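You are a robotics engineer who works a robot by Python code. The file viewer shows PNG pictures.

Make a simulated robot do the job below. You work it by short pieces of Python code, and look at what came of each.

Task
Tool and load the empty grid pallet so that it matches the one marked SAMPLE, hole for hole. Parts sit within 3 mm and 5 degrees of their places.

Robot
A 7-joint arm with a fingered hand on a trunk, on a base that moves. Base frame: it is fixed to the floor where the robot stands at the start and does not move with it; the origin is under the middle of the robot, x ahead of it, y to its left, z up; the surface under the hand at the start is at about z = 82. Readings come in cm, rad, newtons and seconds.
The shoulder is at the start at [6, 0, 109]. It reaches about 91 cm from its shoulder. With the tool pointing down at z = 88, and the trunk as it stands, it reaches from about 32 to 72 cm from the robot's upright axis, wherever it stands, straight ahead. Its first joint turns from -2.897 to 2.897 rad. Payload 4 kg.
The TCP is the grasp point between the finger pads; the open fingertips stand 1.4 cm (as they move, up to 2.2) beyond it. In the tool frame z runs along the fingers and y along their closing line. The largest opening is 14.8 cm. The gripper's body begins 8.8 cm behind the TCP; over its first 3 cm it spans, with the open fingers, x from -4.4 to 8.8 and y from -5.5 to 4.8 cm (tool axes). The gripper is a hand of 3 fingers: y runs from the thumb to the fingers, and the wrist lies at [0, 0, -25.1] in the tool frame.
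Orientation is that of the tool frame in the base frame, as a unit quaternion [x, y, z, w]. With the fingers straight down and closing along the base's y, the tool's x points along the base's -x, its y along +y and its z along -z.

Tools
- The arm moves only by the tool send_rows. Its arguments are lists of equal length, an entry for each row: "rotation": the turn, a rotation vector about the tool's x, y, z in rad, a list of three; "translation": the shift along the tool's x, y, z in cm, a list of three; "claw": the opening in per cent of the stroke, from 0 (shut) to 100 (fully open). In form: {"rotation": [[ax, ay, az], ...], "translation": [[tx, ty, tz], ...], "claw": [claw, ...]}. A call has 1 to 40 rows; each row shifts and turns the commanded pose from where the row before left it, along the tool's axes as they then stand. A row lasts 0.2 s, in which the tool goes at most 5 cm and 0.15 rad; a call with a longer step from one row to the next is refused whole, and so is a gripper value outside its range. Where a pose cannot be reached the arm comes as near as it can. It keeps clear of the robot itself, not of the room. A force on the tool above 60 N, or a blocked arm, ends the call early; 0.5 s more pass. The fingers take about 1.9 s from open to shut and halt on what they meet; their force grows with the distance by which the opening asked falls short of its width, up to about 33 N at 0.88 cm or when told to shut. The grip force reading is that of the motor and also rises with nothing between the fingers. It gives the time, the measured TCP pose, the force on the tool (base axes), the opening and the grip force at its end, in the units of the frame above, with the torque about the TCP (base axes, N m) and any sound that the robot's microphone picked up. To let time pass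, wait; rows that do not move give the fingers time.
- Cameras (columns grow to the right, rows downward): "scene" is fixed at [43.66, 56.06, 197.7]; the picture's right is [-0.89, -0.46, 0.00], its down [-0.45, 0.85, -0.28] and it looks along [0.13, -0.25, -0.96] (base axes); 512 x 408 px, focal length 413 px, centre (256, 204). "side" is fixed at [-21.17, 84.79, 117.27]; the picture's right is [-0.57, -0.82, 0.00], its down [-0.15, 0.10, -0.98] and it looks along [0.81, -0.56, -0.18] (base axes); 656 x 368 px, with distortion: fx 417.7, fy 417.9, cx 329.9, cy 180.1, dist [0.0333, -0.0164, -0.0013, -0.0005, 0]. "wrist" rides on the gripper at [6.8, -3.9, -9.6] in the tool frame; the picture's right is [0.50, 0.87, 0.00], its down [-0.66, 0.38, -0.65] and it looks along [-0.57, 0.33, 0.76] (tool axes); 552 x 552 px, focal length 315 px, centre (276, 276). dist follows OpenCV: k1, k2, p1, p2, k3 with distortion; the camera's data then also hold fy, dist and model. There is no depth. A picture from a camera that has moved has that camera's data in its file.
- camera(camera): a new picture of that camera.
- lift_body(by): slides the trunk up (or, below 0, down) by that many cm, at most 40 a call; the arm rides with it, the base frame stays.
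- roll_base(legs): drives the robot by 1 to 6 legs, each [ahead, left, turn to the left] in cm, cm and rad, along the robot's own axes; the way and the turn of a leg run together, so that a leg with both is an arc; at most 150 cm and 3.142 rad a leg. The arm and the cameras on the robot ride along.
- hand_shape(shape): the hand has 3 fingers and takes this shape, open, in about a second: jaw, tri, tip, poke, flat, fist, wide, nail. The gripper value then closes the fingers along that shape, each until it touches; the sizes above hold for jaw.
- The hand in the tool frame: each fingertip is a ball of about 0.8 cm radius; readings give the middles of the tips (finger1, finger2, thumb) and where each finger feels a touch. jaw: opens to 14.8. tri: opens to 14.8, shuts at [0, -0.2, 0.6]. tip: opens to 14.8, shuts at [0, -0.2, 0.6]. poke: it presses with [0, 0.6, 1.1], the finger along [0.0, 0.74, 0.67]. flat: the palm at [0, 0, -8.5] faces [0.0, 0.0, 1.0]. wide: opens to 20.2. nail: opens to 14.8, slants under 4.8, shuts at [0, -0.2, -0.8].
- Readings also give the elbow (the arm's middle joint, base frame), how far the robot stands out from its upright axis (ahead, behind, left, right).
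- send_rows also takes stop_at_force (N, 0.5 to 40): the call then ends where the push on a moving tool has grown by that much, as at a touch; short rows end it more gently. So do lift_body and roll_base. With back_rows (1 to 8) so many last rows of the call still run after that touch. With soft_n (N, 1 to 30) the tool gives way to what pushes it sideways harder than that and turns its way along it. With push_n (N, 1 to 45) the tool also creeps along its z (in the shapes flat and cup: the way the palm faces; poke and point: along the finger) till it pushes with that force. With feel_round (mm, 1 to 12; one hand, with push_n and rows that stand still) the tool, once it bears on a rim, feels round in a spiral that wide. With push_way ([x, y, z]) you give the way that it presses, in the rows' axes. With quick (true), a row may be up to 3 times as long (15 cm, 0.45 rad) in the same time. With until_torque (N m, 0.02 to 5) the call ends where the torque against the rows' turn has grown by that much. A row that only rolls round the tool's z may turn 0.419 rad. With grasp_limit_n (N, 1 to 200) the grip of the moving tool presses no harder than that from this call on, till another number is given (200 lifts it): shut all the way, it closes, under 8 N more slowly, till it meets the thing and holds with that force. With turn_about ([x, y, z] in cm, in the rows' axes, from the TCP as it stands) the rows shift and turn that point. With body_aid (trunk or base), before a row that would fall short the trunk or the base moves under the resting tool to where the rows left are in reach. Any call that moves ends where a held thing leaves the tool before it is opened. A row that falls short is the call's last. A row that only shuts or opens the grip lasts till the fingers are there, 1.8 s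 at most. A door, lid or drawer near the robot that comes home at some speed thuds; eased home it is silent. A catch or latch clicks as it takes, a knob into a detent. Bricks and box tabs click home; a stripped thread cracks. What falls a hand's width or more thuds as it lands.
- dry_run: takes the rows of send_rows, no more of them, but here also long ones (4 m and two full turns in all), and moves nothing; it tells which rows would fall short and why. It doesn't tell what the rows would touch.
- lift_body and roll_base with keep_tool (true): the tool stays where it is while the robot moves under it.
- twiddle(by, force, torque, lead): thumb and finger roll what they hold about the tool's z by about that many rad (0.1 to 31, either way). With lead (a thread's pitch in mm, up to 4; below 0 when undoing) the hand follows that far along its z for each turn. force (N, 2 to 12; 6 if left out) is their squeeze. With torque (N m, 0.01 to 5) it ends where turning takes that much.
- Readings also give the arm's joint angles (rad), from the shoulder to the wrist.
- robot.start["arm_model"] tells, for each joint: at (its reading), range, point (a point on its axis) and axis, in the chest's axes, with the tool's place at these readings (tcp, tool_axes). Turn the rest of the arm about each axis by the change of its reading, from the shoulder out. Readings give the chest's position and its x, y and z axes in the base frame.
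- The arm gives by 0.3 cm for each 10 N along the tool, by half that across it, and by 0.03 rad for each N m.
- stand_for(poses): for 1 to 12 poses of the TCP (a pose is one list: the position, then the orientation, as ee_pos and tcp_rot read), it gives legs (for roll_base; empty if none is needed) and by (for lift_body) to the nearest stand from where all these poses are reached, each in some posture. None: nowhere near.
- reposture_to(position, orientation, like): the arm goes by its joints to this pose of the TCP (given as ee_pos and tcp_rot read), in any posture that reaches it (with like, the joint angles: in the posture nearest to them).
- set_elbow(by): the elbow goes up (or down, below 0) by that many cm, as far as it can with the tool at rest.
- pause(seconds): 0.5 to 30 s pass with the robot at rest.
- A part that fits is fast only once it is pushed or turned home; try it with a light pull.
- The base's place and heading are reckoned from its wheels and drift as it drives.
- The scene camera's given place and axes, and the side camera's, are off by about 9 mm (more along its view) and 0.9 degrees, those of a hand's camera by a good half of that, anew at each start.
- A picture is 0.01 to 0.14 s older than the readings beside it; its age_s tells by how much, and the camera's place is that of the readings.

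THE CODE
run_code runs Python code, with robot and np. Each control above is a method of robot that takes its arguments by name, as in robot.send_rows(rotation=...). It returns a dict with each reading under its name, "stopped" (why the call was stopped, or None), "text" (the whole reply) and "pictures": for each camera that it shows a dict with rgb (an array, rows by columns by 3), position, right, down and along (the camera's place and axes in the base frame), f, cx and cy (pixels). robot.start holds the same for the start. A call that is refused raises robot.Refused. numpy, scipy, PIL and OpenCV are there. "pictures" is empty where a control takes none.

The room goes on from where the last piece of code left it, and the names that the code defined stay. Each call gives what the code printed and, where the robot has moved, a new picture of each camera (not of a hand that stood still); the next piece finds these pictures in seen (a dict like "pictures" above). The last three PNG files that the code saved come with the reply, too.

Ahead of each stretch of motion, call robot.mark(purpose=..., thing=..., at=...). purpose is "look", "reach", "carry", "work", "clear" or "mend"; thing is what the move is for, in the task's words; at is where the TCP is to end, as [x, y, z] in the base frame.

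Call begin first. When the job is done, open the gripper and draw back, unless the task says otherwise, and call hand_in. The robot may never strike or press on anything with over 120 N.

Request:
begin()

```text
The code runs in /workdir/runs/start0.
time: 0.0
ee_pos: [35.23, -18.21, 107.24]
tcp_rot: [0.0, 1.0, 0.0, 0.0]
ft_force: [0.0, -0.3, 0.0]
torque: [0.0, 0.01, -0.03]
finger_gap: 14.79
finger_force: 0.0
shape: jaw
fingertips: [[7.12, 4.07, 0.6], [-7.04, 4.02, 0.62], [-0.01, -8.21, 0.62]]
joint angles: [-0.059, -0.005, -0.611, 2.009, -0.003, 1.138, -2.121]
elbow: [8.93, -2.04, 142.87]
trunk travel left (down, up): [-52.5, 6.5]
robot x, y, heading: [-0.06, -0.33, -0.0]
stands out: [43.5, 28.5, 32.7, 27.1]
chest position: [-0.02, -0.04, 108.93]
chest axes: [[1.0, 0.0, 0.0], [0.0, 1.0, 0.0], [0.0, 0.0, 1.0]]
at 0 s; pictures: scene, wrist, side
```

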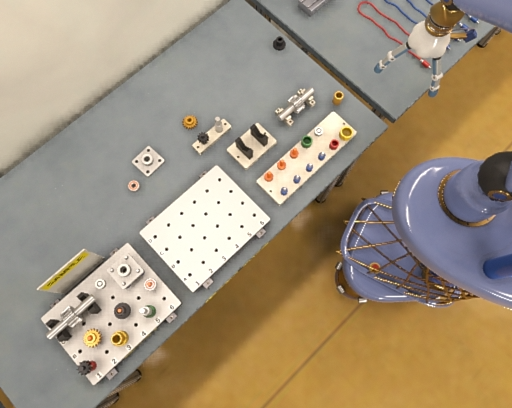

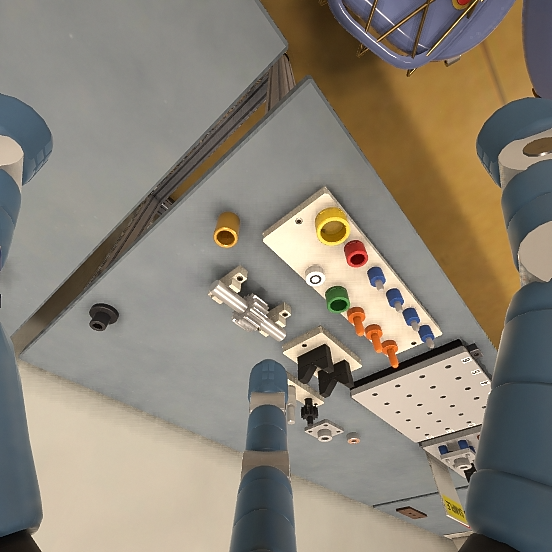

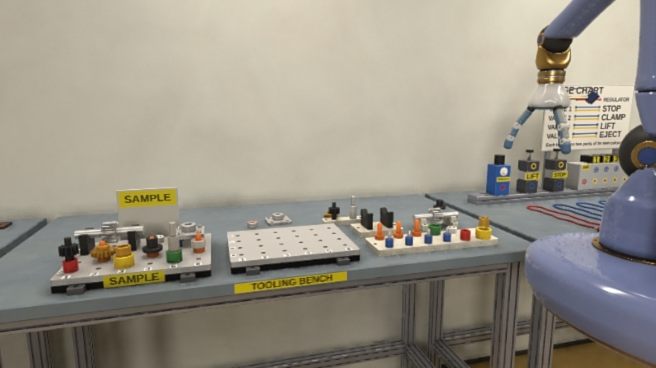

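```python
import numpy as np, cv2
from PIL import Image
S=robot.start
print(S.keys())
for k,v in S['pictures'].items():
    print(k,{a:(b if a!='rgb' else b.shape) for a,b in v.items()})
print(S['arm_model'])
def crop(p,box,s,name):
    im=Image.fromarray(p['rgb'] if isinstance(p,dict) else p).crop(box)
    im=im.resize((int(im.width*s),int(im.height*s)),Image.BICUBIC); im.save(name); return im
P=S['pictures']
crop(P['scene'],(20,220,200,400),6,'a.png')
crop(P['scene'],(110,20,380,230),4.5,'b.png')
crop(P['side'],(30,170,240,310),6,'c.png')
```

```text
dict_keys(['stopped', 'text', 'time', 'ee_pos', 'tcp_rot', 'ft_force', 'torque', 'finger_gap', 'finger_force', 'shape', 'fingertips', 'joint angles', 'elbow', 'trunk travel left (down, up)', 'robot x, y, heading', 'stands out', 'chest position', 'chest axes', 'pictures', 'arm_model'])
scene {'position': array([ 43.66,  56.06, 197.7 ]), 'right': array([-0.8854, -0.4649,  0.    ]), 'down': array([-0.4467,  0.8507, -0.2772]), 'along': array([ 0.1288, -0.2454, -0.9608]), 'f': 412.6, 'cx': 256.0, 'cy': 204.0, 'age_s': 0.045, 'rgb': (408, 512, 3)}
wrist {'position': array([ 28.37, -21.91, 116.98]), 'right': array([-4.995e-01,  8.663e-01,  6.000e-04]), 'down': array([0.6547, 0.377 , 0.6551]), 'along': array([ 0.5673,  0.3277, -0.7555]), 'f': 314.7, 'cx': 276.0, 'cy': 276.0, 'age_s': 0.024, 'rgb': (552, 552, 3)}
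side {'position': array([-21.17,  84.79, 117.27]), 'right': array([-0.5654, -0.8248,  0.    ]), 'down': array([-0.1512,  0.1037, -0.983 ]), 'along': array([ 0.8108, -0.5559, -0.1834]), 'f': 417.7, 'cx': 329.9, 'cy': 180.1, 'fy': 417.9, 'dist': array([ 0.0333, -0.0164, -0.0013, -0.0005,  0.    ]), 'model': 'radial', 'age_s': 0.029, 'rgb': (368, 656, 3)}
{'at': [-0.05986, -0.00593, -0.61069, 2.00922, -0.00384, 1.13726, -2.12005], 'range': [[-2.86234, 2.86234], [-1.46608, 2.05949], [-2.56563, 2.56563], [0.03491, 2.56563], [-2.86234, 2.86234], [-2.00713, 2.00713], [-3.00197, 3.00197]], 'point': [[6.0, 0.0, -16.17], [6.0, 0.0, 0.02], [5.94, -0.01, 10.12], [8.91, -1.93, 33.7], [18.22, -7.64, 32.66], [35.24, -18.06, 23.43], [35.24, -18.06, 16.43]], 'axis': [[0.0, 0.0, -1.0], [-0.0598, 0.9982, 0.0], [-0.006, -0.0004, 1.0], [0.5234, 0.8521, 0.0035], [0.774, -0.4738, -0.42], [0.522, 0.8529, -0.0001], [0.0, -0.0001, -1.0]], 'slides': [False, False, False, False, False, False, False], 'tcp': [35.24, -18.06, -1.64], 'tool_axes': [[-1.0, 0.0, 0.0], [0.0, 1.0, -0.0001], [0.0, -0.0001, -1.0]]}
at 0 s; pictures: a.png, b.png, c.png
```

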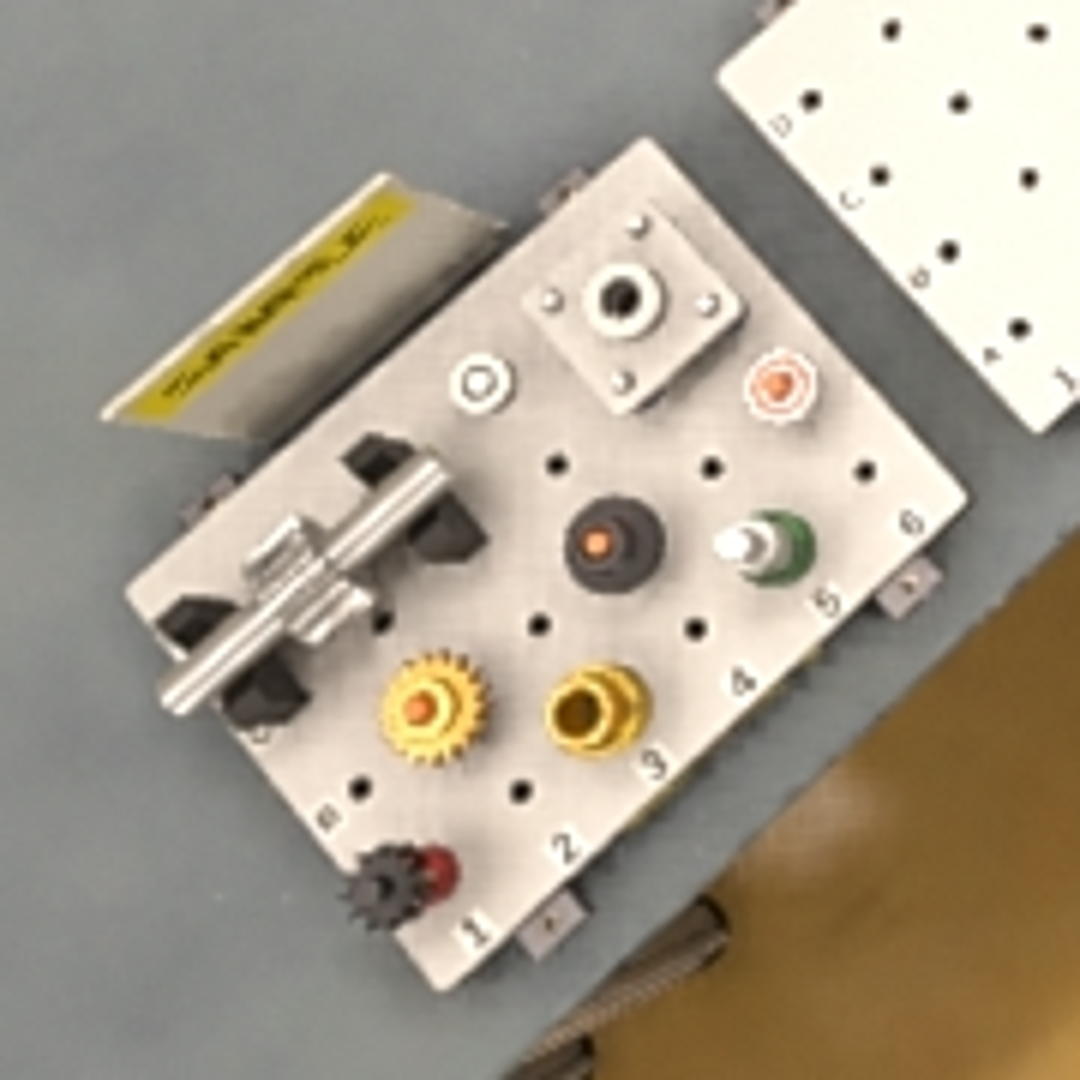

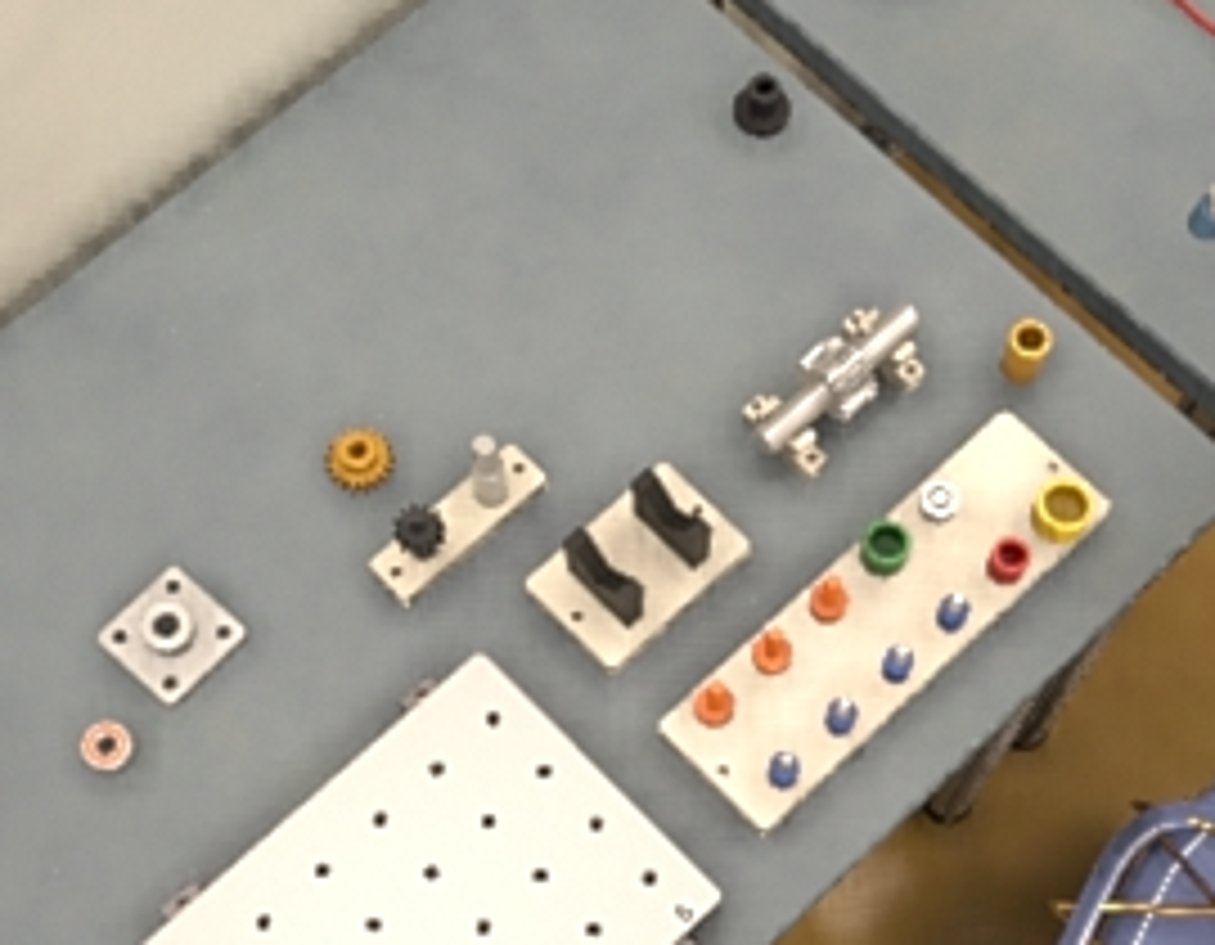

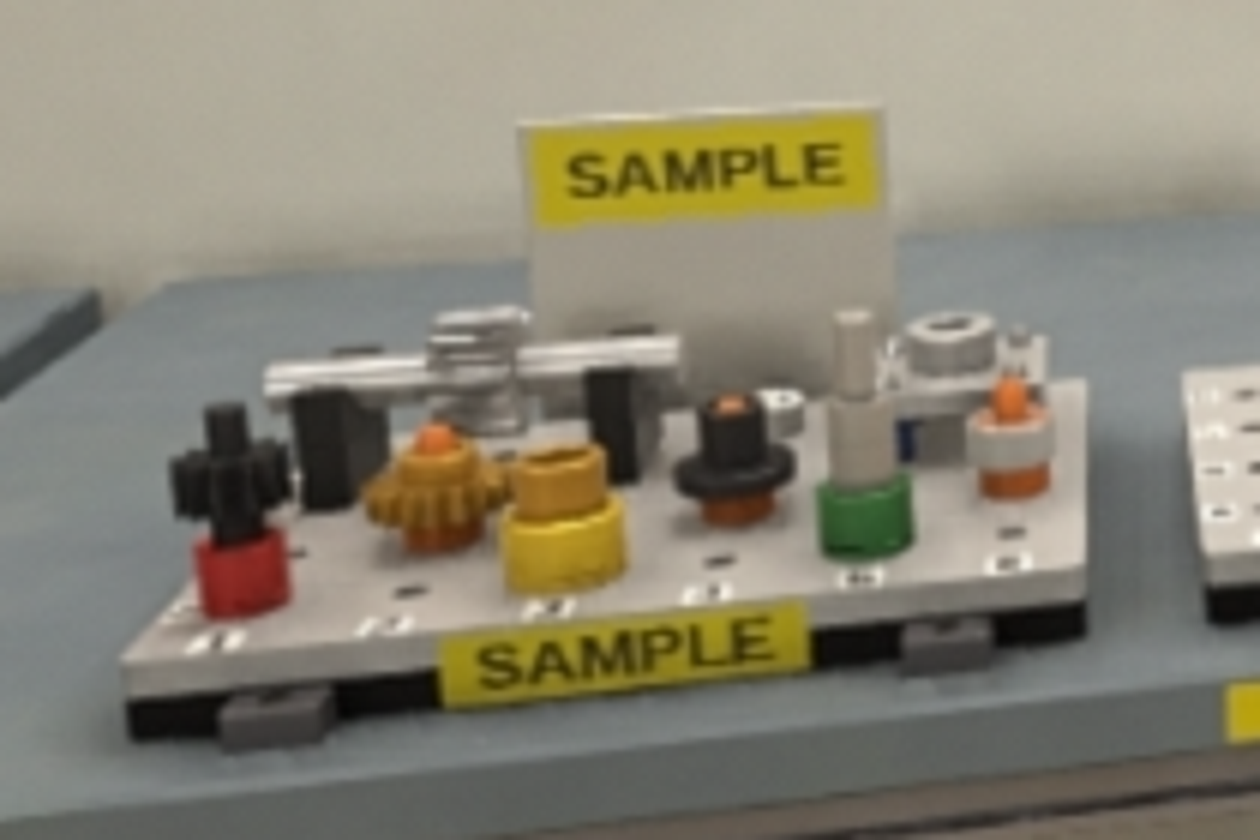

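```python
crop(P['side'],(220,180,370,300),8,'a.png')
crop(P['side'],(350,180,510,280),8,'b.png')
crop(P['wrist'],(190,170,500,490),4,'c.png')
```

```text
at 0 s; pictures: a.png, b.png, c.png
```

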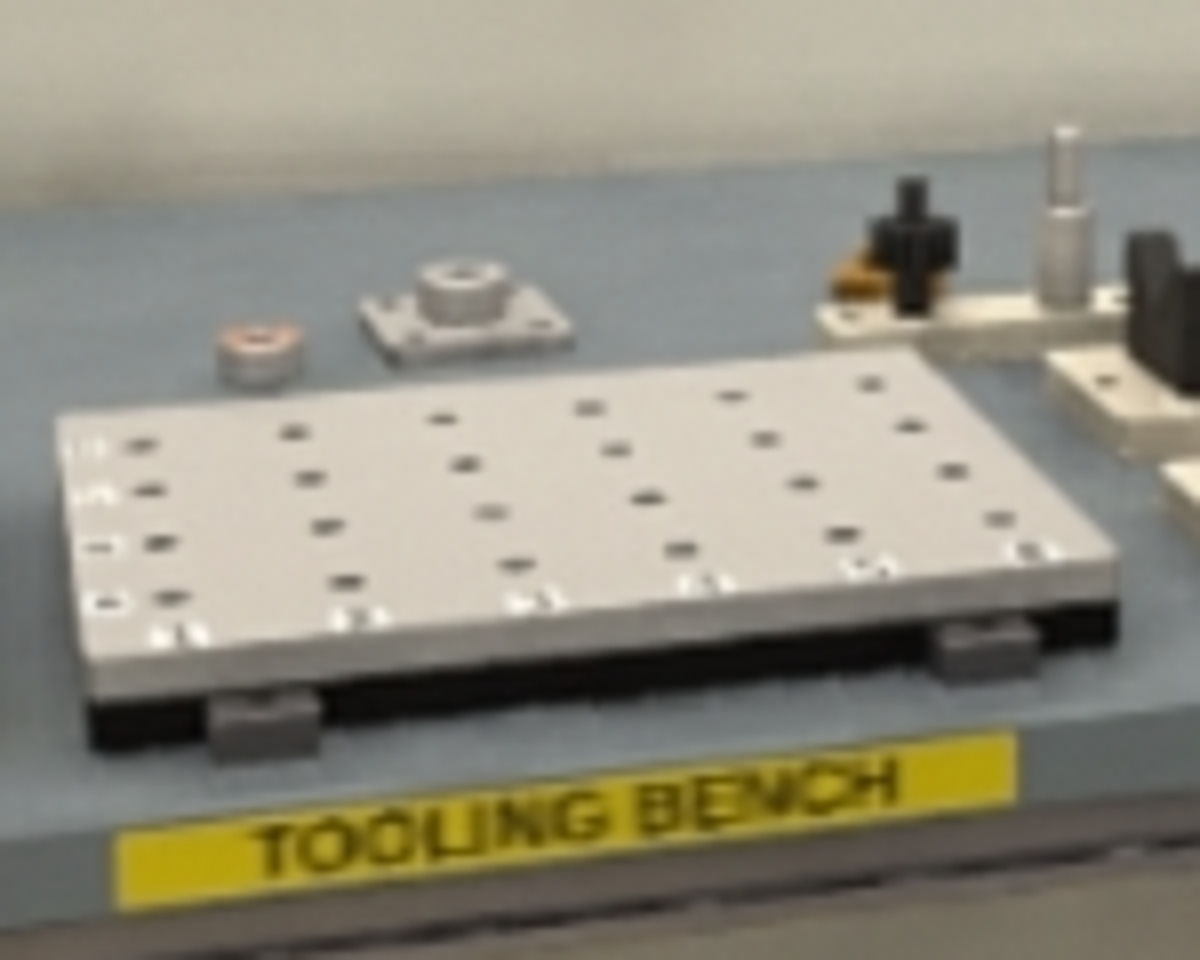

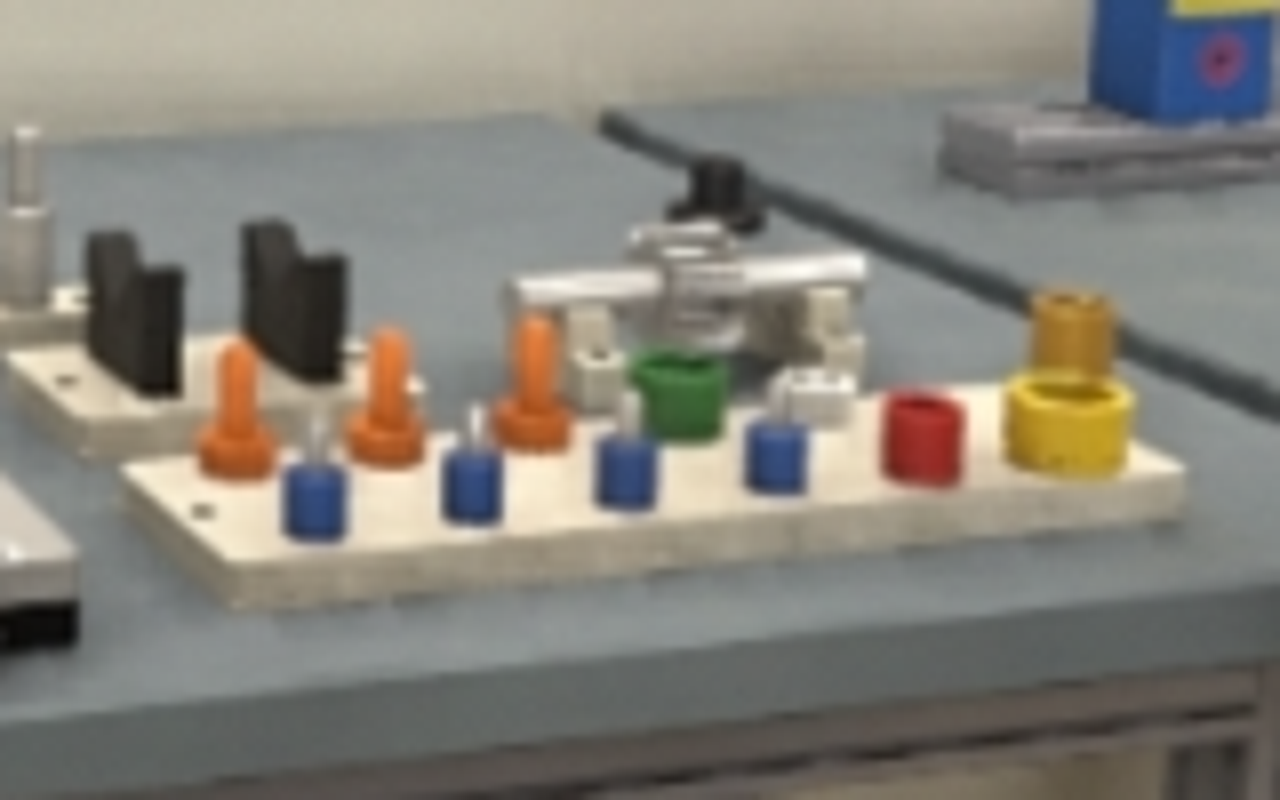

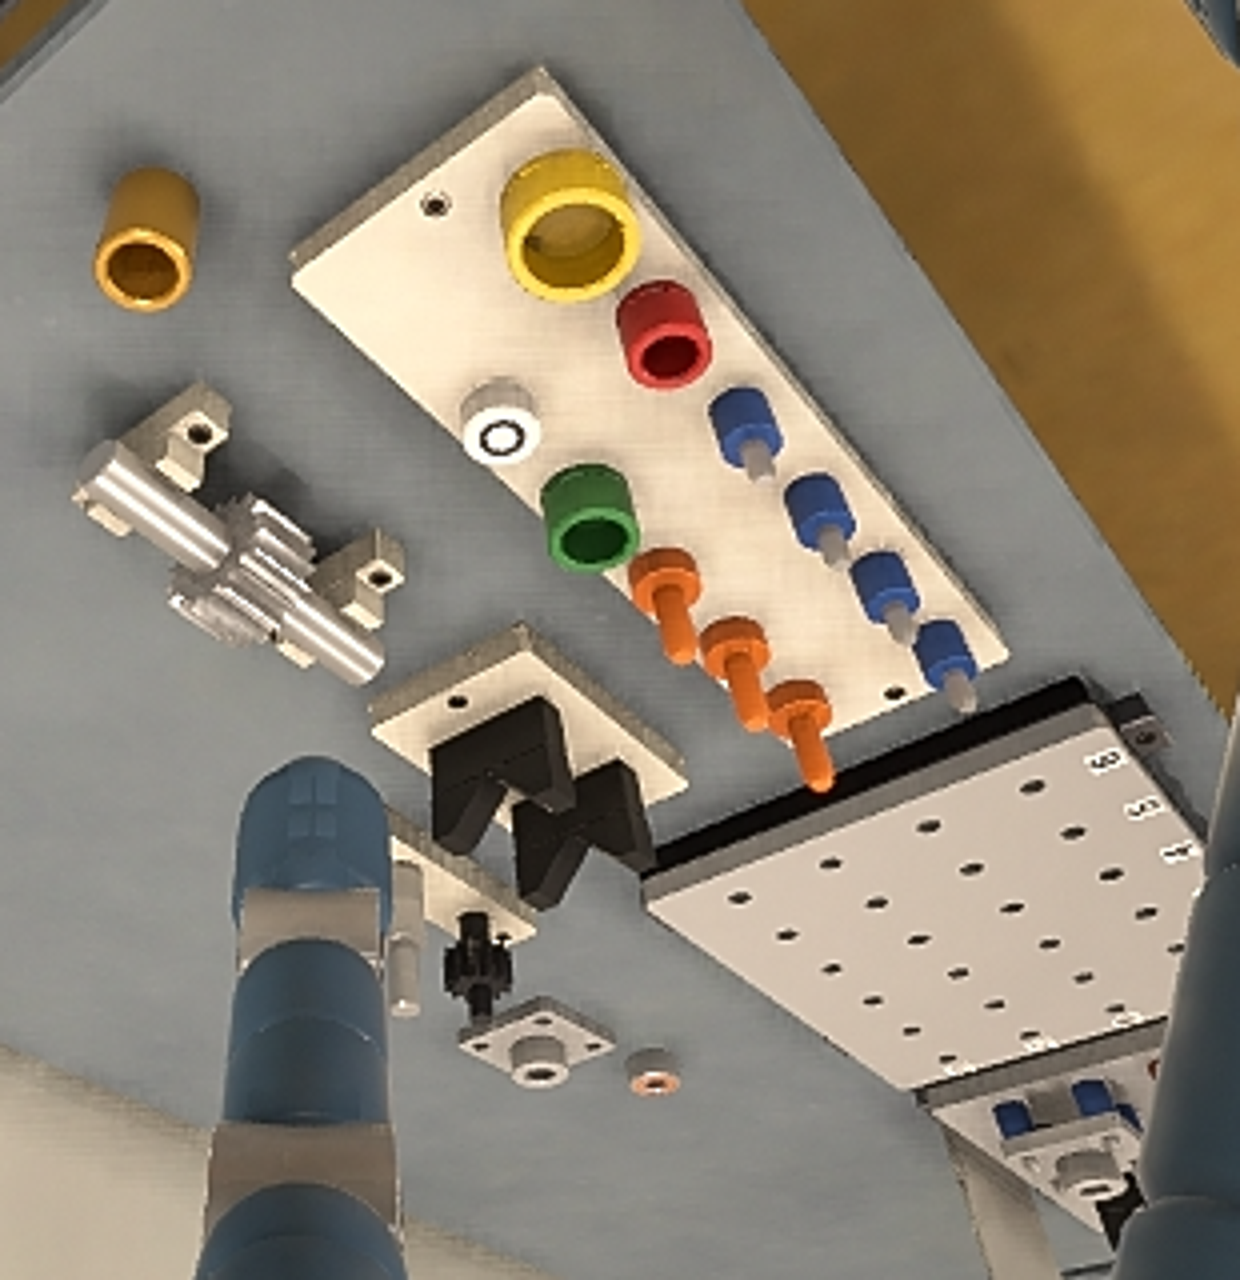

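```python
def avg(cam,n=12):
    ps=[robot.camera(camera=cam)['pictures'][cam] for i in range(n)]
    p=dict(ps[-1]); p['rgbf']=np.mean([q['rgb'].astype(float) for q in ps],0); p['rgb']=np.clip(p['rgbf']+.5,0,255).astype(np.uint8); return p
sc0=avg('scene'); sd0=avg('side'); w0=avg('wrist',6)
def ray(p,u,v):
    if 'dist' in p:
        K=np.array([[p['f'],0,p['cx']],[0,p['fy'],p['cy']],[0,0,1]])
        x,y=cv2.undistortPoints(np.array([[[u,v]]],float),K,p['dist'])[0,0]
    else: x,y=(u-p['cx'])/p['f'],(v-p['cy'])/p['f']
    d=p['right']*x+p['down']*y+p['along']; return d/np.linalg.norm(d)
def bp(p,u,v,z):
    d=ray(p,u,v); return p['position']+d*(z-p['position'][2])/d[2]
def proj(p,X):
    X=np.atleast_2d(X)-p['position']; x=X@p['right']/(X@p['along']); y=X@p['down']/(X@p['along'])
    if 'dist' in p:
        k1,k2,p1,p2,k3=p['dist']; r2=x*x+y*y; k=1+k1*r2+k2*r2**2+k3*r2**3
        x,y=x*k+2*p1*x*y+p2*(r2+2*x*x), y*k+p1*(r2+2*y*y)+2*p2*x*y
    return np.c_[p['cx']+p['f']*x,p['cy']+p.get('fy',p['f'])*y]
for n,(u,v,z) in dict(D6=(110+492/4.5,20+718/4.5,85),A6=(110+649/4.5,20+878/4.5,85),D1=(20+811/6,220+99/6,85),A1=(20+1019/6,220+328/6,85),
   blackfl=(279,44,83),bush=(337,98,83),bear=(133.5,185.7,83),plate=(148,161,83),yel=(346,133,85),tblcorner=(387,126,82),tbl2=(100,405,82),sA2=(20+520/6,220+791/6,85)).items():
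    print(n,bp(sc0,u,v,z).round(2))
crop(sc0,(20,220,200,400),6,'a.png')
crop(sd0,(30,170,240,310),6,'c.png')
crop(sc0,(130,150,290,300),7,'b.png')
```

```text
D6 [71.58 25.69 85.  ]
A6 [57.7 30.4 85. ]
D1 [79.21 48.63 85.  ]
A1 [65.38 53.25 85.  ]
blackfl [ 77.62 -24.75  83.  ]
bush [ 52.65 -15.53  83.  ]
bear [93.42 38.51 83.  ]
plate [93.77 29.92 83.  ]
yel [45.21 -4.81 85.  ]
tblcorner [ 35.02 -14.48  82.  ]
tbl2 [69.63 92.46 82.  ]
sA2 [74.4  80.26 85.  ]
at 0 s; pictures: a.png, c.png, b.png
```

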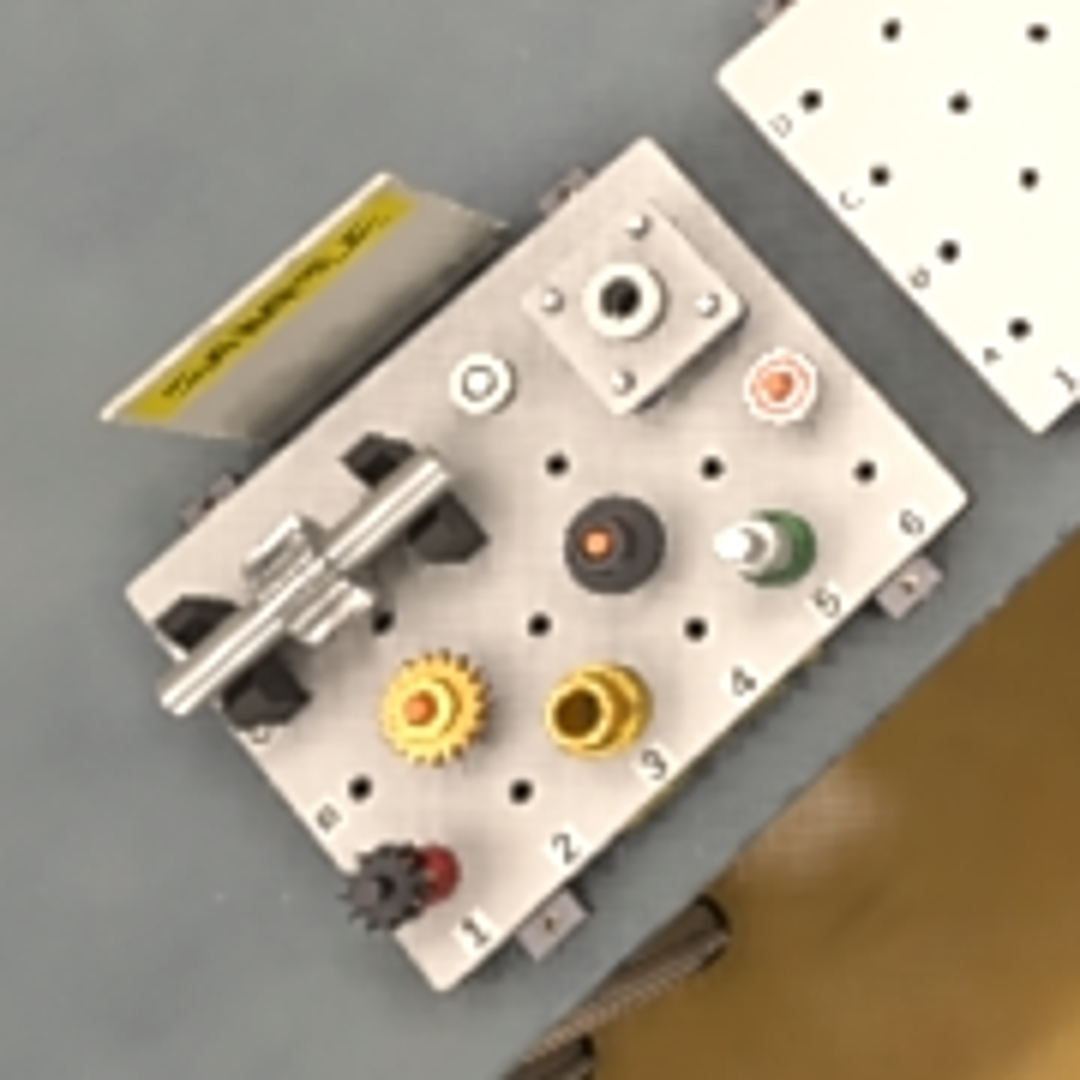

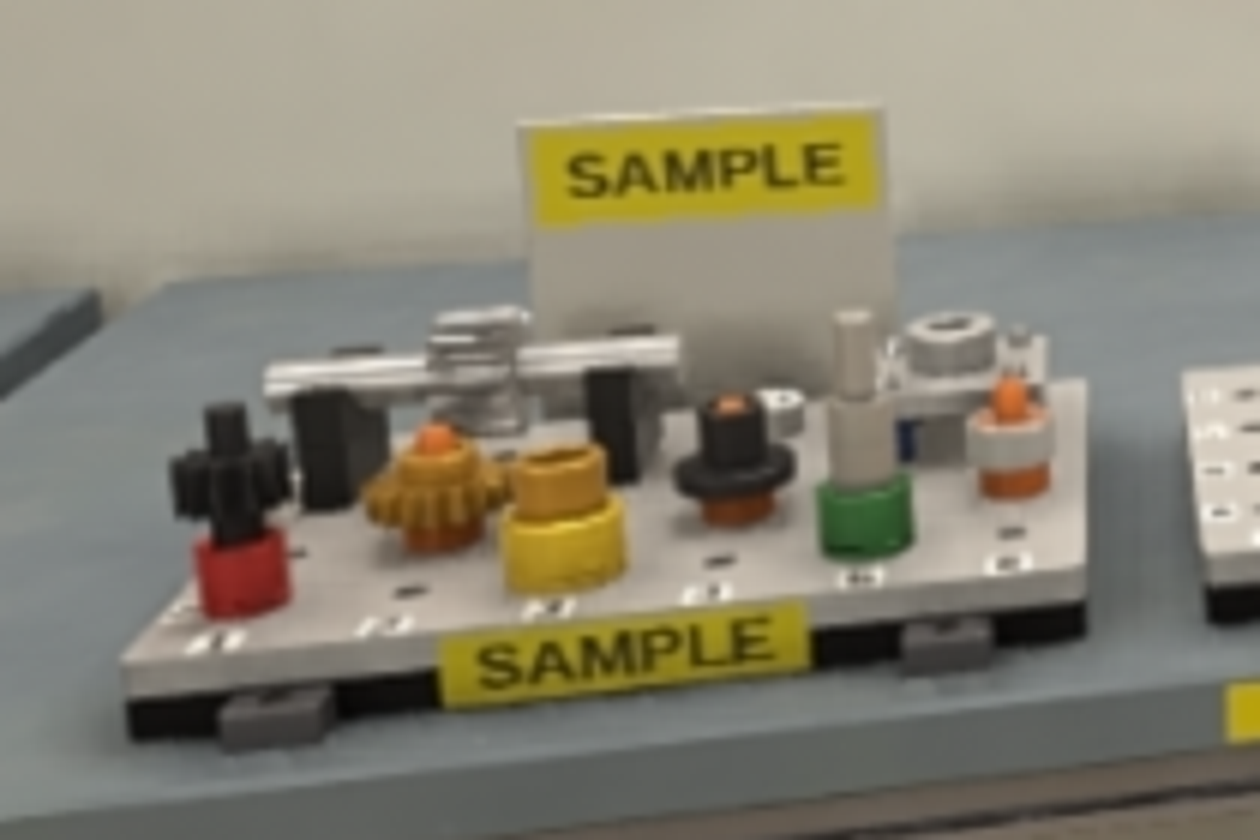

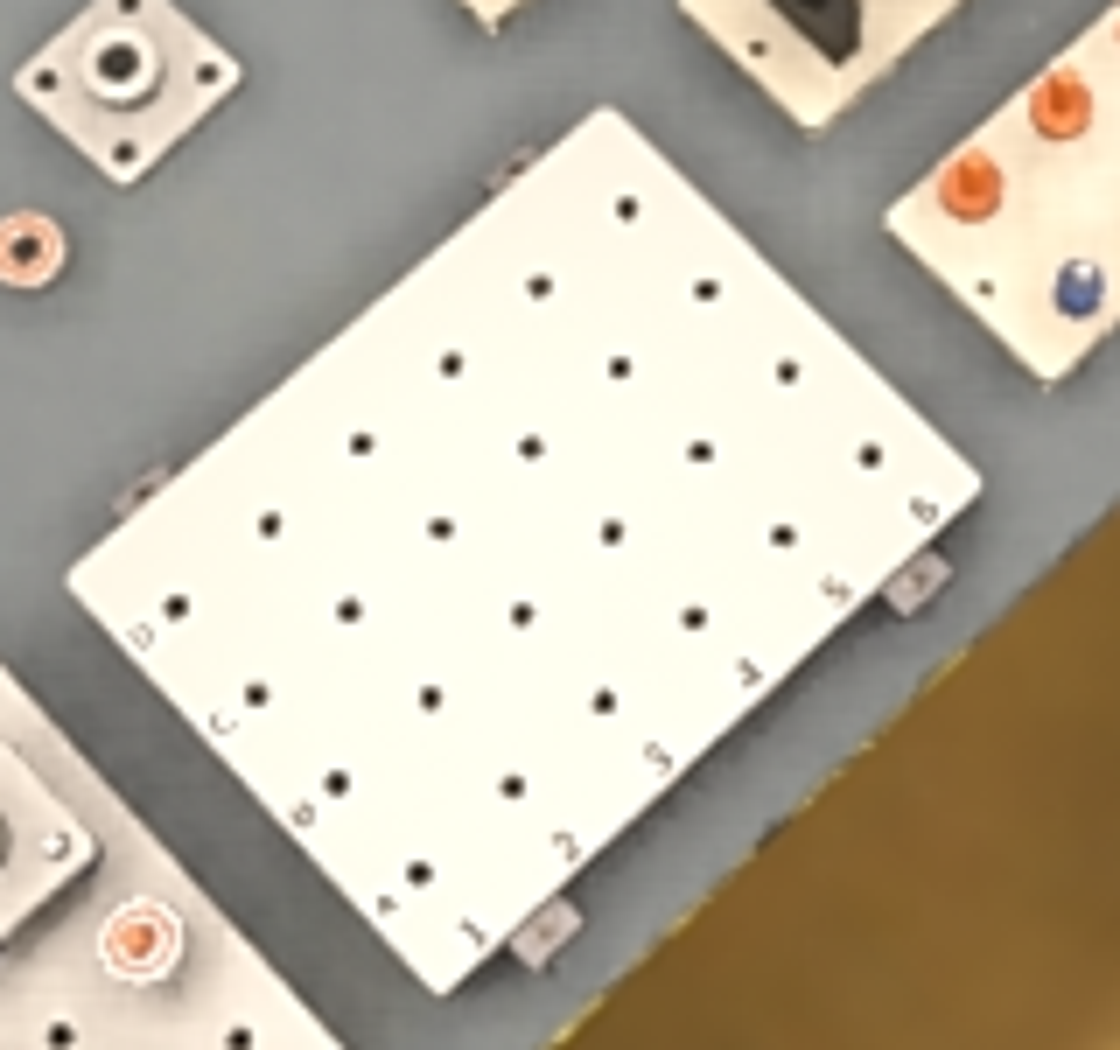

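```python
from scipy.optimize import least_squares
from scipy.spatial.transform import Rotation as Rot
def gray(p): return (p['rgbf'] if 'rgbf' in p else p['rgb'].astype(float)).mean(2)
def blob(p,u,v,r=3,rv=None,it=4):
    g=gray(p); rv=rv or r
    for i in range(it):
        x0,x1,y0,y1=int(round(u-r-1)),int(round(u+r+1)),int(round(v-rv-1)),int(round(v+rv+1))
        w=g[y0:y1+1,x0:x1+1]; Y,X=np.mgrid[y0:y1+1,x0:x1+1]
        bg=np.median(np.r_[w[0],w[-1],w[:,0],w[:,-1]]); d=np.clip(bg-w-0.15*(bg-w.min()),0,None)
        u,v=(d*X).sum()/d.sum(),(d*Y).sum()/d.sum()
    return np.array([u,v])
# pixel index coords (centre of pixel = integer); +0.5 for continuous coords
def homog(corn):
    src=np.array([[0,0],[0,5],[3,0],[3,5]],np.float32)
    H=cv2.getPerspectiveTransform(src,np.array(corn,np.float32))
    return lambda r,c:(lambda q:q[:2]/q[2])(H@np.array([r,c,1.]))
Hs=homog([(130+419/7-.5,150+873/7-.5),(130+870/7-.5,150+456/7-.5),(130+176/7-.5,150+607/7-.5),(130+626/7-.5,150+208/7-.5)])
Hd=homog([(220+172/8-.5,180+597/8-.5),(220+1000/8-.5,180+518/8-.5),(220+141/8-.5,180+445/8-.5),(220+871/8-.5,180+384/8-.5)])
obs_sc={(r,c):blob(sc0,*Hs(r,c))+.5 for r in range(4) for c in range(6)}
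obs_sd={(r,c):blob(sd0,*Hd(r,c),r=3,rv=1)+.5 for r in range(4) for c in range(6)}
ww={(0,5):(1032,786),(1,5):(929,826),(2,5):(831,863),(3,5):(739,898),(0,4):(1072,832),(1,4):(972,868),(2,4):(876,903),(3,4):(787,935),(0,3):(1111,874),(1,3):(1013,908),(2,3):(918,939),(3,3):(832,968),(0,2):(1146,912),(1,2):(1049,943),(2,2):(958,973),(3,2):(872,1000),(1,1):(1084,977),(2,1):(995,1004),(3,1):(911,1031)}
obs_w={k:blob(w0,190+u/4-.5,170+v/4-.5,r=3,rv=2)+.5 for k,(u,v) in ww.items()}
def pert(p,d):
    q=dict(p); R=Rot.from_rotvec(d[3:6]).as_matrix()
    q['position']=p['position']+d[:3]
    for k in('right','down','along'): q[k]=R@p[k]
    return q
def gridX(g,k):
    x,y,z,th,pitch=g
    e=np.array([np.cos(th),np.sin(th),0]); f=np.array([np.sin(th),-np.cos(th),0])
    return np.array([x,y,z])+pitch*(k[0]*e+k[1]*f)
def res(x,fixp=None):
    g=x[:5]; out=[]
    for i,(p,o,s,sp,sr) in enumerate([(sc0,obs_sc,.1,.6,.01),(sd0,obs_sd,.25,.6,.01),(w0,obs_w,.2,.3,.005)]):
        d=x[5+6*i:11+6*i]; q=pert(p,d)
        X=np.array([gridX(g,k) for k in o]); out+=list(((proj(q,X)-np.array(list(o.values())))/s).ravel())
        out+=list(d[:3]/sp)+list(d[3:]/sr)
    if fixp: out.append((g[4]-fixp)/1e-3)
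    return np.array(out)
for fp in (None,5.0,4.8):
    r=least_squares(res,np.r_[65,53,85,-.32,4.9,np.zeros(18)],kwargs=dict(fixp=fp))
    print(fp,r.x[:5].round(3),r.cost,np.sqrt(np.diag(np.linalg.inv(r.jac.T@r.jac)))[:5].round(3)); print(r.x[5:].reshape(3,6).round(3))
```

```text
None [63.087 51.336 85.247 -0.331  4.833] 33.08849918768059 [0.366 0.354 0.337 0.003 0.022]
[[-0.805 -0.726  0.089 -0.009  0.012 -0.011]
 [-0.109  0.506  0.566 -0.003 -0.009 -0.001]
 [ 0.228  0.055 -0.164 -0.003  0.003  0.   ]]
5.0 [64.644 52.84  83.649 -0.332  5.   ] 61.983225540473796 [0.307 0.297 0.266 0.003 0.001]
[[-5.130e-01  4.860e-01  2.287e+00 -6.000e-03  7.000e-03 -1.100e-02]
 [-1.427e+00  2.945e+00  1.940e-01 -2.000e-03 -8.000e-03  1.000e-03]
 [ 4.850e-01 -8.580e-01 -6.200e-01 -4.000e-03  2.000e-03 -1.000e-03]]
4.8 [62.779 51.037 85.565 -0.331  4.8  ] 34.24780923803509 [0.304 0.294 0.264 0.003 0.001]
[[-0.867 -0.973 -0.351 -0.01   0.013 -0.011]
 [ 0.156  0.017  0.641 -0.003 -0.009 -0.001]
 [ 0.178  0.239 -0.072 -0.003  0.003  0.001]]
at 0 s; pictures: none, as the robot has not moved
```

```python
r=least_squares(res,np.r_[65,53,85,-.32,4.9,np.zeros(18)],kwargs=dict(fixp=4.8))
G0=r.x[:5]; scC=pert(sc0,r.x[5:11]); sdC=pert(sd0,r.x[11:17]); wC=pert(w0,r.x[17:23])
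def tri(obs):
    A=np.zeros((3,3));b=np.zeros(3)
    for p,uv in obs:
        d=ray(p,*uv); M=np.eye(3)-np.outer(d,d); A+=M; b+=M@p['position']
    X=np.linalg.solve(A,b); return X,[float(np.linalg.norm(proj(p,X)[0]-uv).round(2)) for p,uv in obs]
th=G0[3]; EA=np.array([np.cos(th),np.sin(th),0]); EB=np.array([-np.sin(th),np.cos(th),0])
def toB(X): d=X-G0[:3]; return np.array([d@EA,d@EB,d[2]])
s_=lambda u,v:(scC,(110+u/4.5,20+v/4.5)); d1=lambda u,v:(sdC,(220+u/8,180+v/8)); d2=lambda u,v:(sdC,(350+u/8,180+v/8)); w_=lambda u,v:(wC,(190+u/4,170+v/4))
items=dict(yellow=[s_(1062,506),d2(1068,384),w_(572,240)],red=[s_(1010,555),d2(923,404),w_(667,352)],green=[s_(886,543),d2(680,362),w_(593,535)],white=[s_(938,498),d2(816,376),w_(502,437)],
 bush=[s_(1030,338),d2(1072,298),w_(144,268)],o1=[s_(714,686),d2(238,343),w_(822,786)],o2=[s_(772,635),d2(390,330),w_(753,724)],o3=[s_(829,582),d2(536,316),w_(683,658)],
 b1=[s_(785,760),d2(316,418),w_(964,708)],b4=[s_(954,602),d2(778,378),w_(763,478)],
 bearing=[s_(106,745),d1(260,338),w_(655,1082)],plate=[s_(166,625),d1(462,273),w_(540,1073)],step=[s_(483,444),d1(1066,130),w_(405,1008)],pinion=[s_(417,527),d1(912,180)],
 flange=[s_(764,85),d2(717,163),(wC,(97,325))],shaftL=[s_(766,440),d2(508,293),w_(372,672)],shaftR=[s_(912,313),d2(866,266),w_(100,468)],
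 rackscrew1=[s_(723,770),d2(204,511),w_(895,692)],vscrew=[s_(577,615),d2(66,380)],pscrew=[s_(396,571),d1(850,316),w_(503,937)],tcorner=[(scC,(387,126)),(wC,(310,80))])
for k,o in items.items():
    X,e=tri(o); print(k,X.round(2),toB(X).round(2),e)
print('gear',toB(bp(scC,110+358/4.5,20+450/4.5,84.5)))
print('robot',toB(np.zeros(3)))
for uv in [(387,126),(250,261),(100,405)]: print(toB(bp(scC,*uv,82)))
for uv in [(393,205),(400,180),(420,260),(335,275),(345,235),(375,200)]: print(uv,bp(scC,*uv,90).round(1),bp(scC,*uv,20).round(1))
crop(sc0,(310,120,512,330),5,'a.png')
```

```text
yellow [42.18 -6.4  86.73] [ -0.8  -61.01   1.17] [0.67, 0.87, 2.33]
red [43.9  -1.52 86.6 ] [ -0.76 -55.84   1.04] [0.09, 0.55, 1.18]
green [51.38  1.39 86.62] [  5.38 -50.66   1.06] [0.36, 0.56, 1.2]
white [49.76 -3.48 85.8 ] [  5.43 -55.79   0.23] [0.28, 0.27, 0.93]
bush [ 49.16 -16.58  86.61] [  9.12 -68.37   1.04] [0.5, 0.66, 2.03]
o1 [56.61 16.21 88.6 ] [  5.5  -34.94   3.03] [0.4, 0.18, 0.54]
o2 [54.94 11.28 88.52] [  5.52 -40.14   2.96] [0.57, 0.58, 0.54]
o3 [53.25  6.41 88.59] [  5.51 -45.3    3.02] [0.63, 0.6, 0.84]
b1 [50.72 18.22 87.9 ] [ -0.73 -34.96   2.33] [0.3, 0.36, 0.55]
b4 [45.66  3.58 87.82] [ -0.75 -50.45   2.26] [0.67, 0.72, 1.06]
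bearing [90.05 36.18 84.23] [30.62 -5.17 -1.34] [0.06, 0.2, 0.16]
plate [90.52 27.6  85.28] [ 33.86 -13.14  -0.29] [0.07, 0.24, 0.23]
step [76.66  9.23 91.06] [ 26.73 -35.02   5.49] [0.2, 0.16, 0.45]
pinion [77.97 15.56 89.74] [ 25.91 -28.6    4.18] [0.52, 0.47]
flange [ 74.29 -26.96  85.54] [ 3.626e+01 -7.001e+01 -3.000e-02] [0.75, 0.34, 1.43]
shaftL [61.7  -1.43 86.47] [ 16.05 -49.96   0.91] [0.77, 0.62, 0.82]
shaftR [ 56.94 -14.72  86.51] [ 15.87 -64.08   0.94] [0.65, 0.44, 1.17]
rackscrew1 [54.13 19.59 84.38] [  2.05 -32.55  -1.19] [0.23, 0.07, 0.38]
vscrew [67.45 14.46 84.46] [ 16.31 -33.07  -1.1 ] [0.08, 0.12]
pscrew [79.39 17.22 84.47] [ 26.71 -26.58  -1.1 ] [0.27, 0.14, 0.48]
tcorner [ 31.73 -16.32  82.64] [ -7.45 -73.79  -2.92] [0.63, 2.2]
gear [ 35.11319539 -30.61885125  -1.06532518]
robot [-42.76226463 -68.68290996 -85.56532518]
[ -7.19382706 -74.17998352  -3.56532518]
[ -8.08880922 -14.58457329  -3.56532518]
[-8.19114372 38.13979188 -3.56532518]
(393, 205) [22.2  9.6 90. ] [  8.8 -20.1  20. ]
(400, 180) [23.2  1.9 90. ] [ 10.4 -32.7  20. ]
(420, 260) [10.3 20.3 90. ] [-10.9  -2.4  20. ]
(335, 275) [28.6 34.1 90. ] [19.4 20.4 20. ]
(345, 235) [30.6 23.2 90. ] [22.6  2.4 20. ]
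(375, 200) [27.2 10.5 90. ] [ 17.  -18.6  20. ]
at 0 s; pictures: a.png
```

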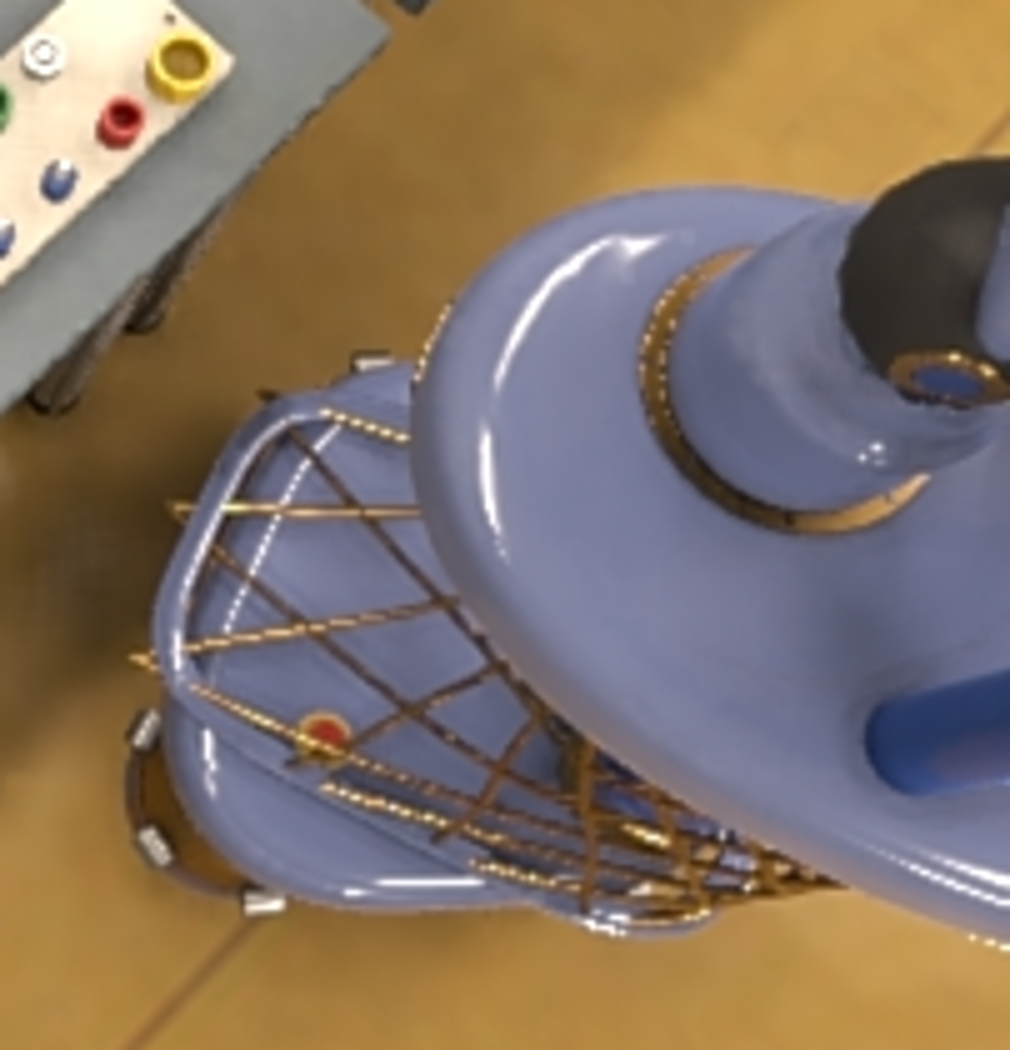

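```python
def Rtool(psi_deg,th=None):
    # psi: azimuth (bench frame) in which the hand camera looks
    th=G0[3] if th is None else th
    return Rot.from_euler('z',np.radians(psi_deg-30)+th)*Rot.from_quat([0,1,0,0])
def fromB(a,b,z): return G0[:3]+a*EA+b*EB+np.array([0,0,z])
def pose(a,b,z,psi): return list(fromB(a,b,z))+list(Rtool(psi).as_quat())
for name,ps in dict(tool=[pose(-.8,-35,0,30),pose(-.8,-61,0,30),pose(0,0,1,30),pose(14.4,0,2,30),pose(0,-19.2,1,30),pose(9,-68,0,30)],
  allbut=[pose(-.8,-35,0,30),pose(-.8,-61,0,30),pose(0,-19.2,1,30),pose(9,-68,0,30),pose(30.6,-5.2,-1.5,30),pose(33.9,-13.1,-1,30),pose(35.1,-30.6,-1,30)],
  fl=[pose(36.3,-70,-.5,30),pose(4.8,-14.4,3,30)]).items():
    print(name,robot.stand_for(poses=ps)['text'])
for uv in [(524,255),(527,275),(540,300),(570,325),(545,237)]:
    d=ray(sdC,*uv); p=sdC['position']; t=-(p[:2]@d[:2])/(d[:2]@d[:2]); X=p+t*d; print(uv,X.round(1),np.linalg.norm(X[:2]).round(1))
for uv in [(322,199),(339,183),(133,375),(110,399)]: print(toB(bp(scC,*uv,2)).round(1))
crop(sd0,(380,0,656,368),3,'a.png')
```

```text
tool legs: [[22.5, 30.0, 0.0]]
by: -10.0
allbut legs: [[37.5, 30.0, 0.0], [0.0, 0.0, 0.262]]
by: -20.0
fl legs: [[22.5, 15.0, 0.0]]
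by: 0.0
(524, 255) [20.6 11.8 90. ] 23.8
(527, 275) [20.1 11.2 86.1] 23.0
(540, 300) [18.2  9.4 81.3] 20.5
(570, 325) [13.9  6.2 77.1] 15.2
(545, 237) [18.2  9.5 93.8] 20.5
[ -2.1 -69.9 -83.6]
[ -2.3 -82.2 -83.6]
[ -0.3  48.7 -83.6]
[ -1.   61.9 -83.6]
at 0 s; pictures: scene, wrist, side, a.png
```

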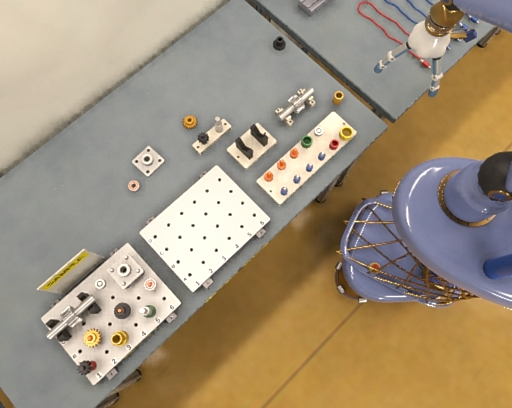

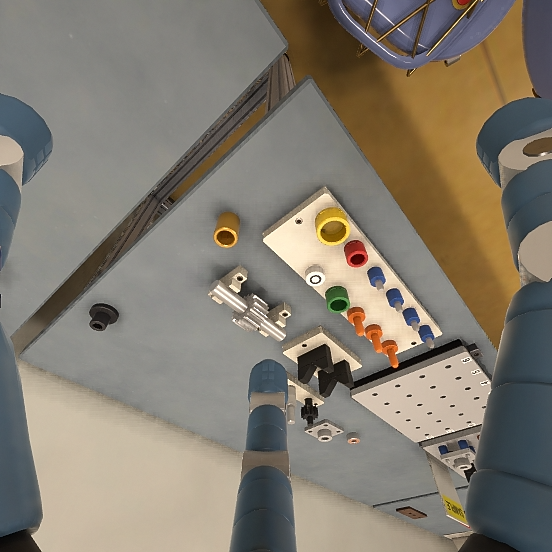

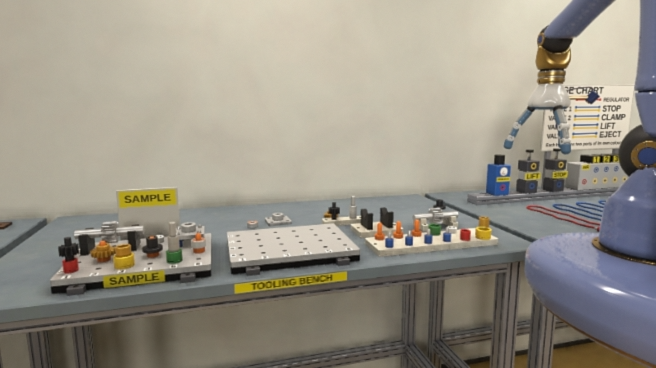

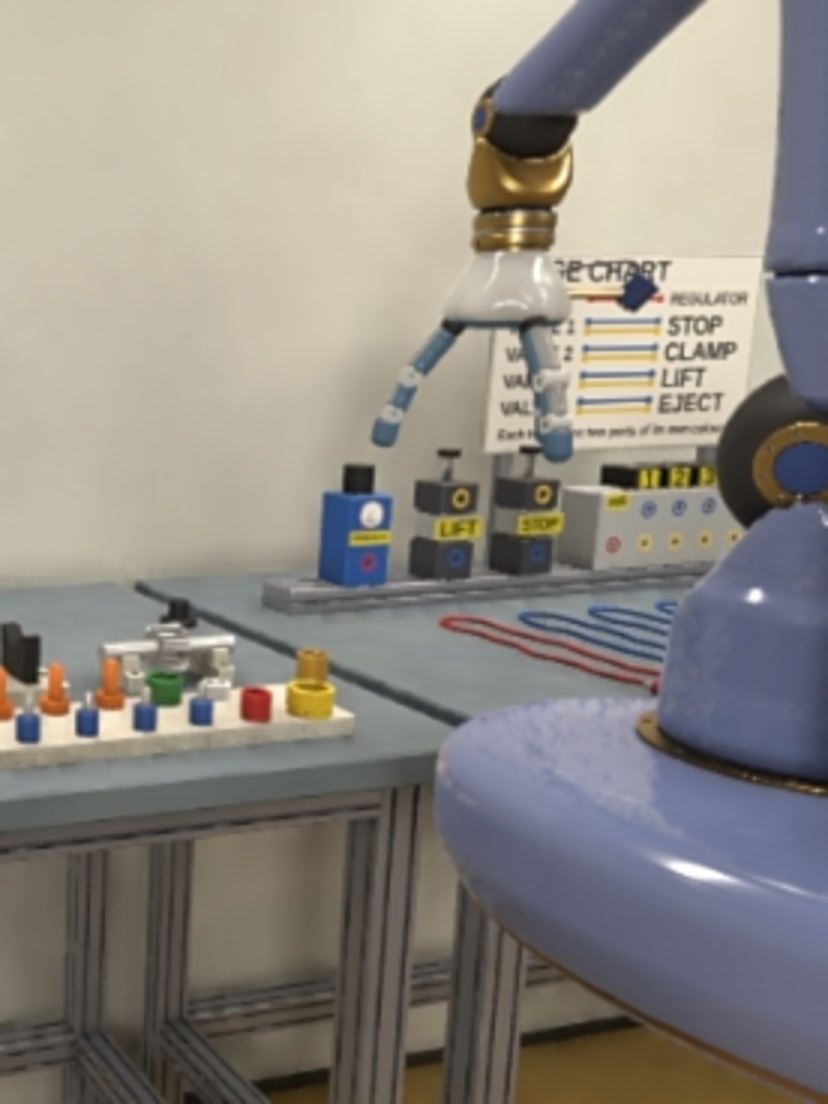

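```python
T=fromB(-34.5,-29,0)[:2]; t=G0[3]
c,s=np.cos(-t/2),np.sin(-t/2); leg=np.array([[c,-s],[s,c]])@T/(np.sin(t/2)/(t/2))
print(T,leg)
robot.mark(purpose="reach",thing="tooling rack beside the empty grid pallet",at=[float(x) for x in fromB(0.7,-47.2,21.7)])
R=robot.roll_base(legs=[[float(leg[0]),float(leg[1]),float(t)]])
print(R['text'])
```

```text
[20.72176867 34.83685782] [14.76060672 37.9504458 ]
time: 2.7
ee_pos: [48.31, 5.29, 107.36]
tcp_rot: [0.163, 0.987, 0.0, 0.0]
ft_force: [-0.6, -0.7, -0.2]
torque: [0.0, 0.02, 0.0]
finger_gap: 14.79
finger_force: 0.1
shape: jaw
fingertips: [[7.12, 4.07, 0.6], [-7.04, 4.02, 0.62], [-0.01, -8.21, 0.62]]
joint angles: [-0.059, -0.005, -0.611, 2.009, -0.003, 1.138, -2.121]
elbow: [28.35, 29.27, 142.82]
trunk travel left (down, up): [-52.5, 6.5]
robot x, y, heading: [20.56, 33.96, -0.326]
stands out: [43.5, 33.1, 32.7, 32.6]
chest position: [20.71, 33.78, 108.93]
chest axes: [[0.9465, -0.3227, -0.0001], [0.3227, 0.9465, -0.0001], [0.0001, 0.0, 1.0]]
at 3 s; pictures: scene, wrist, side
```

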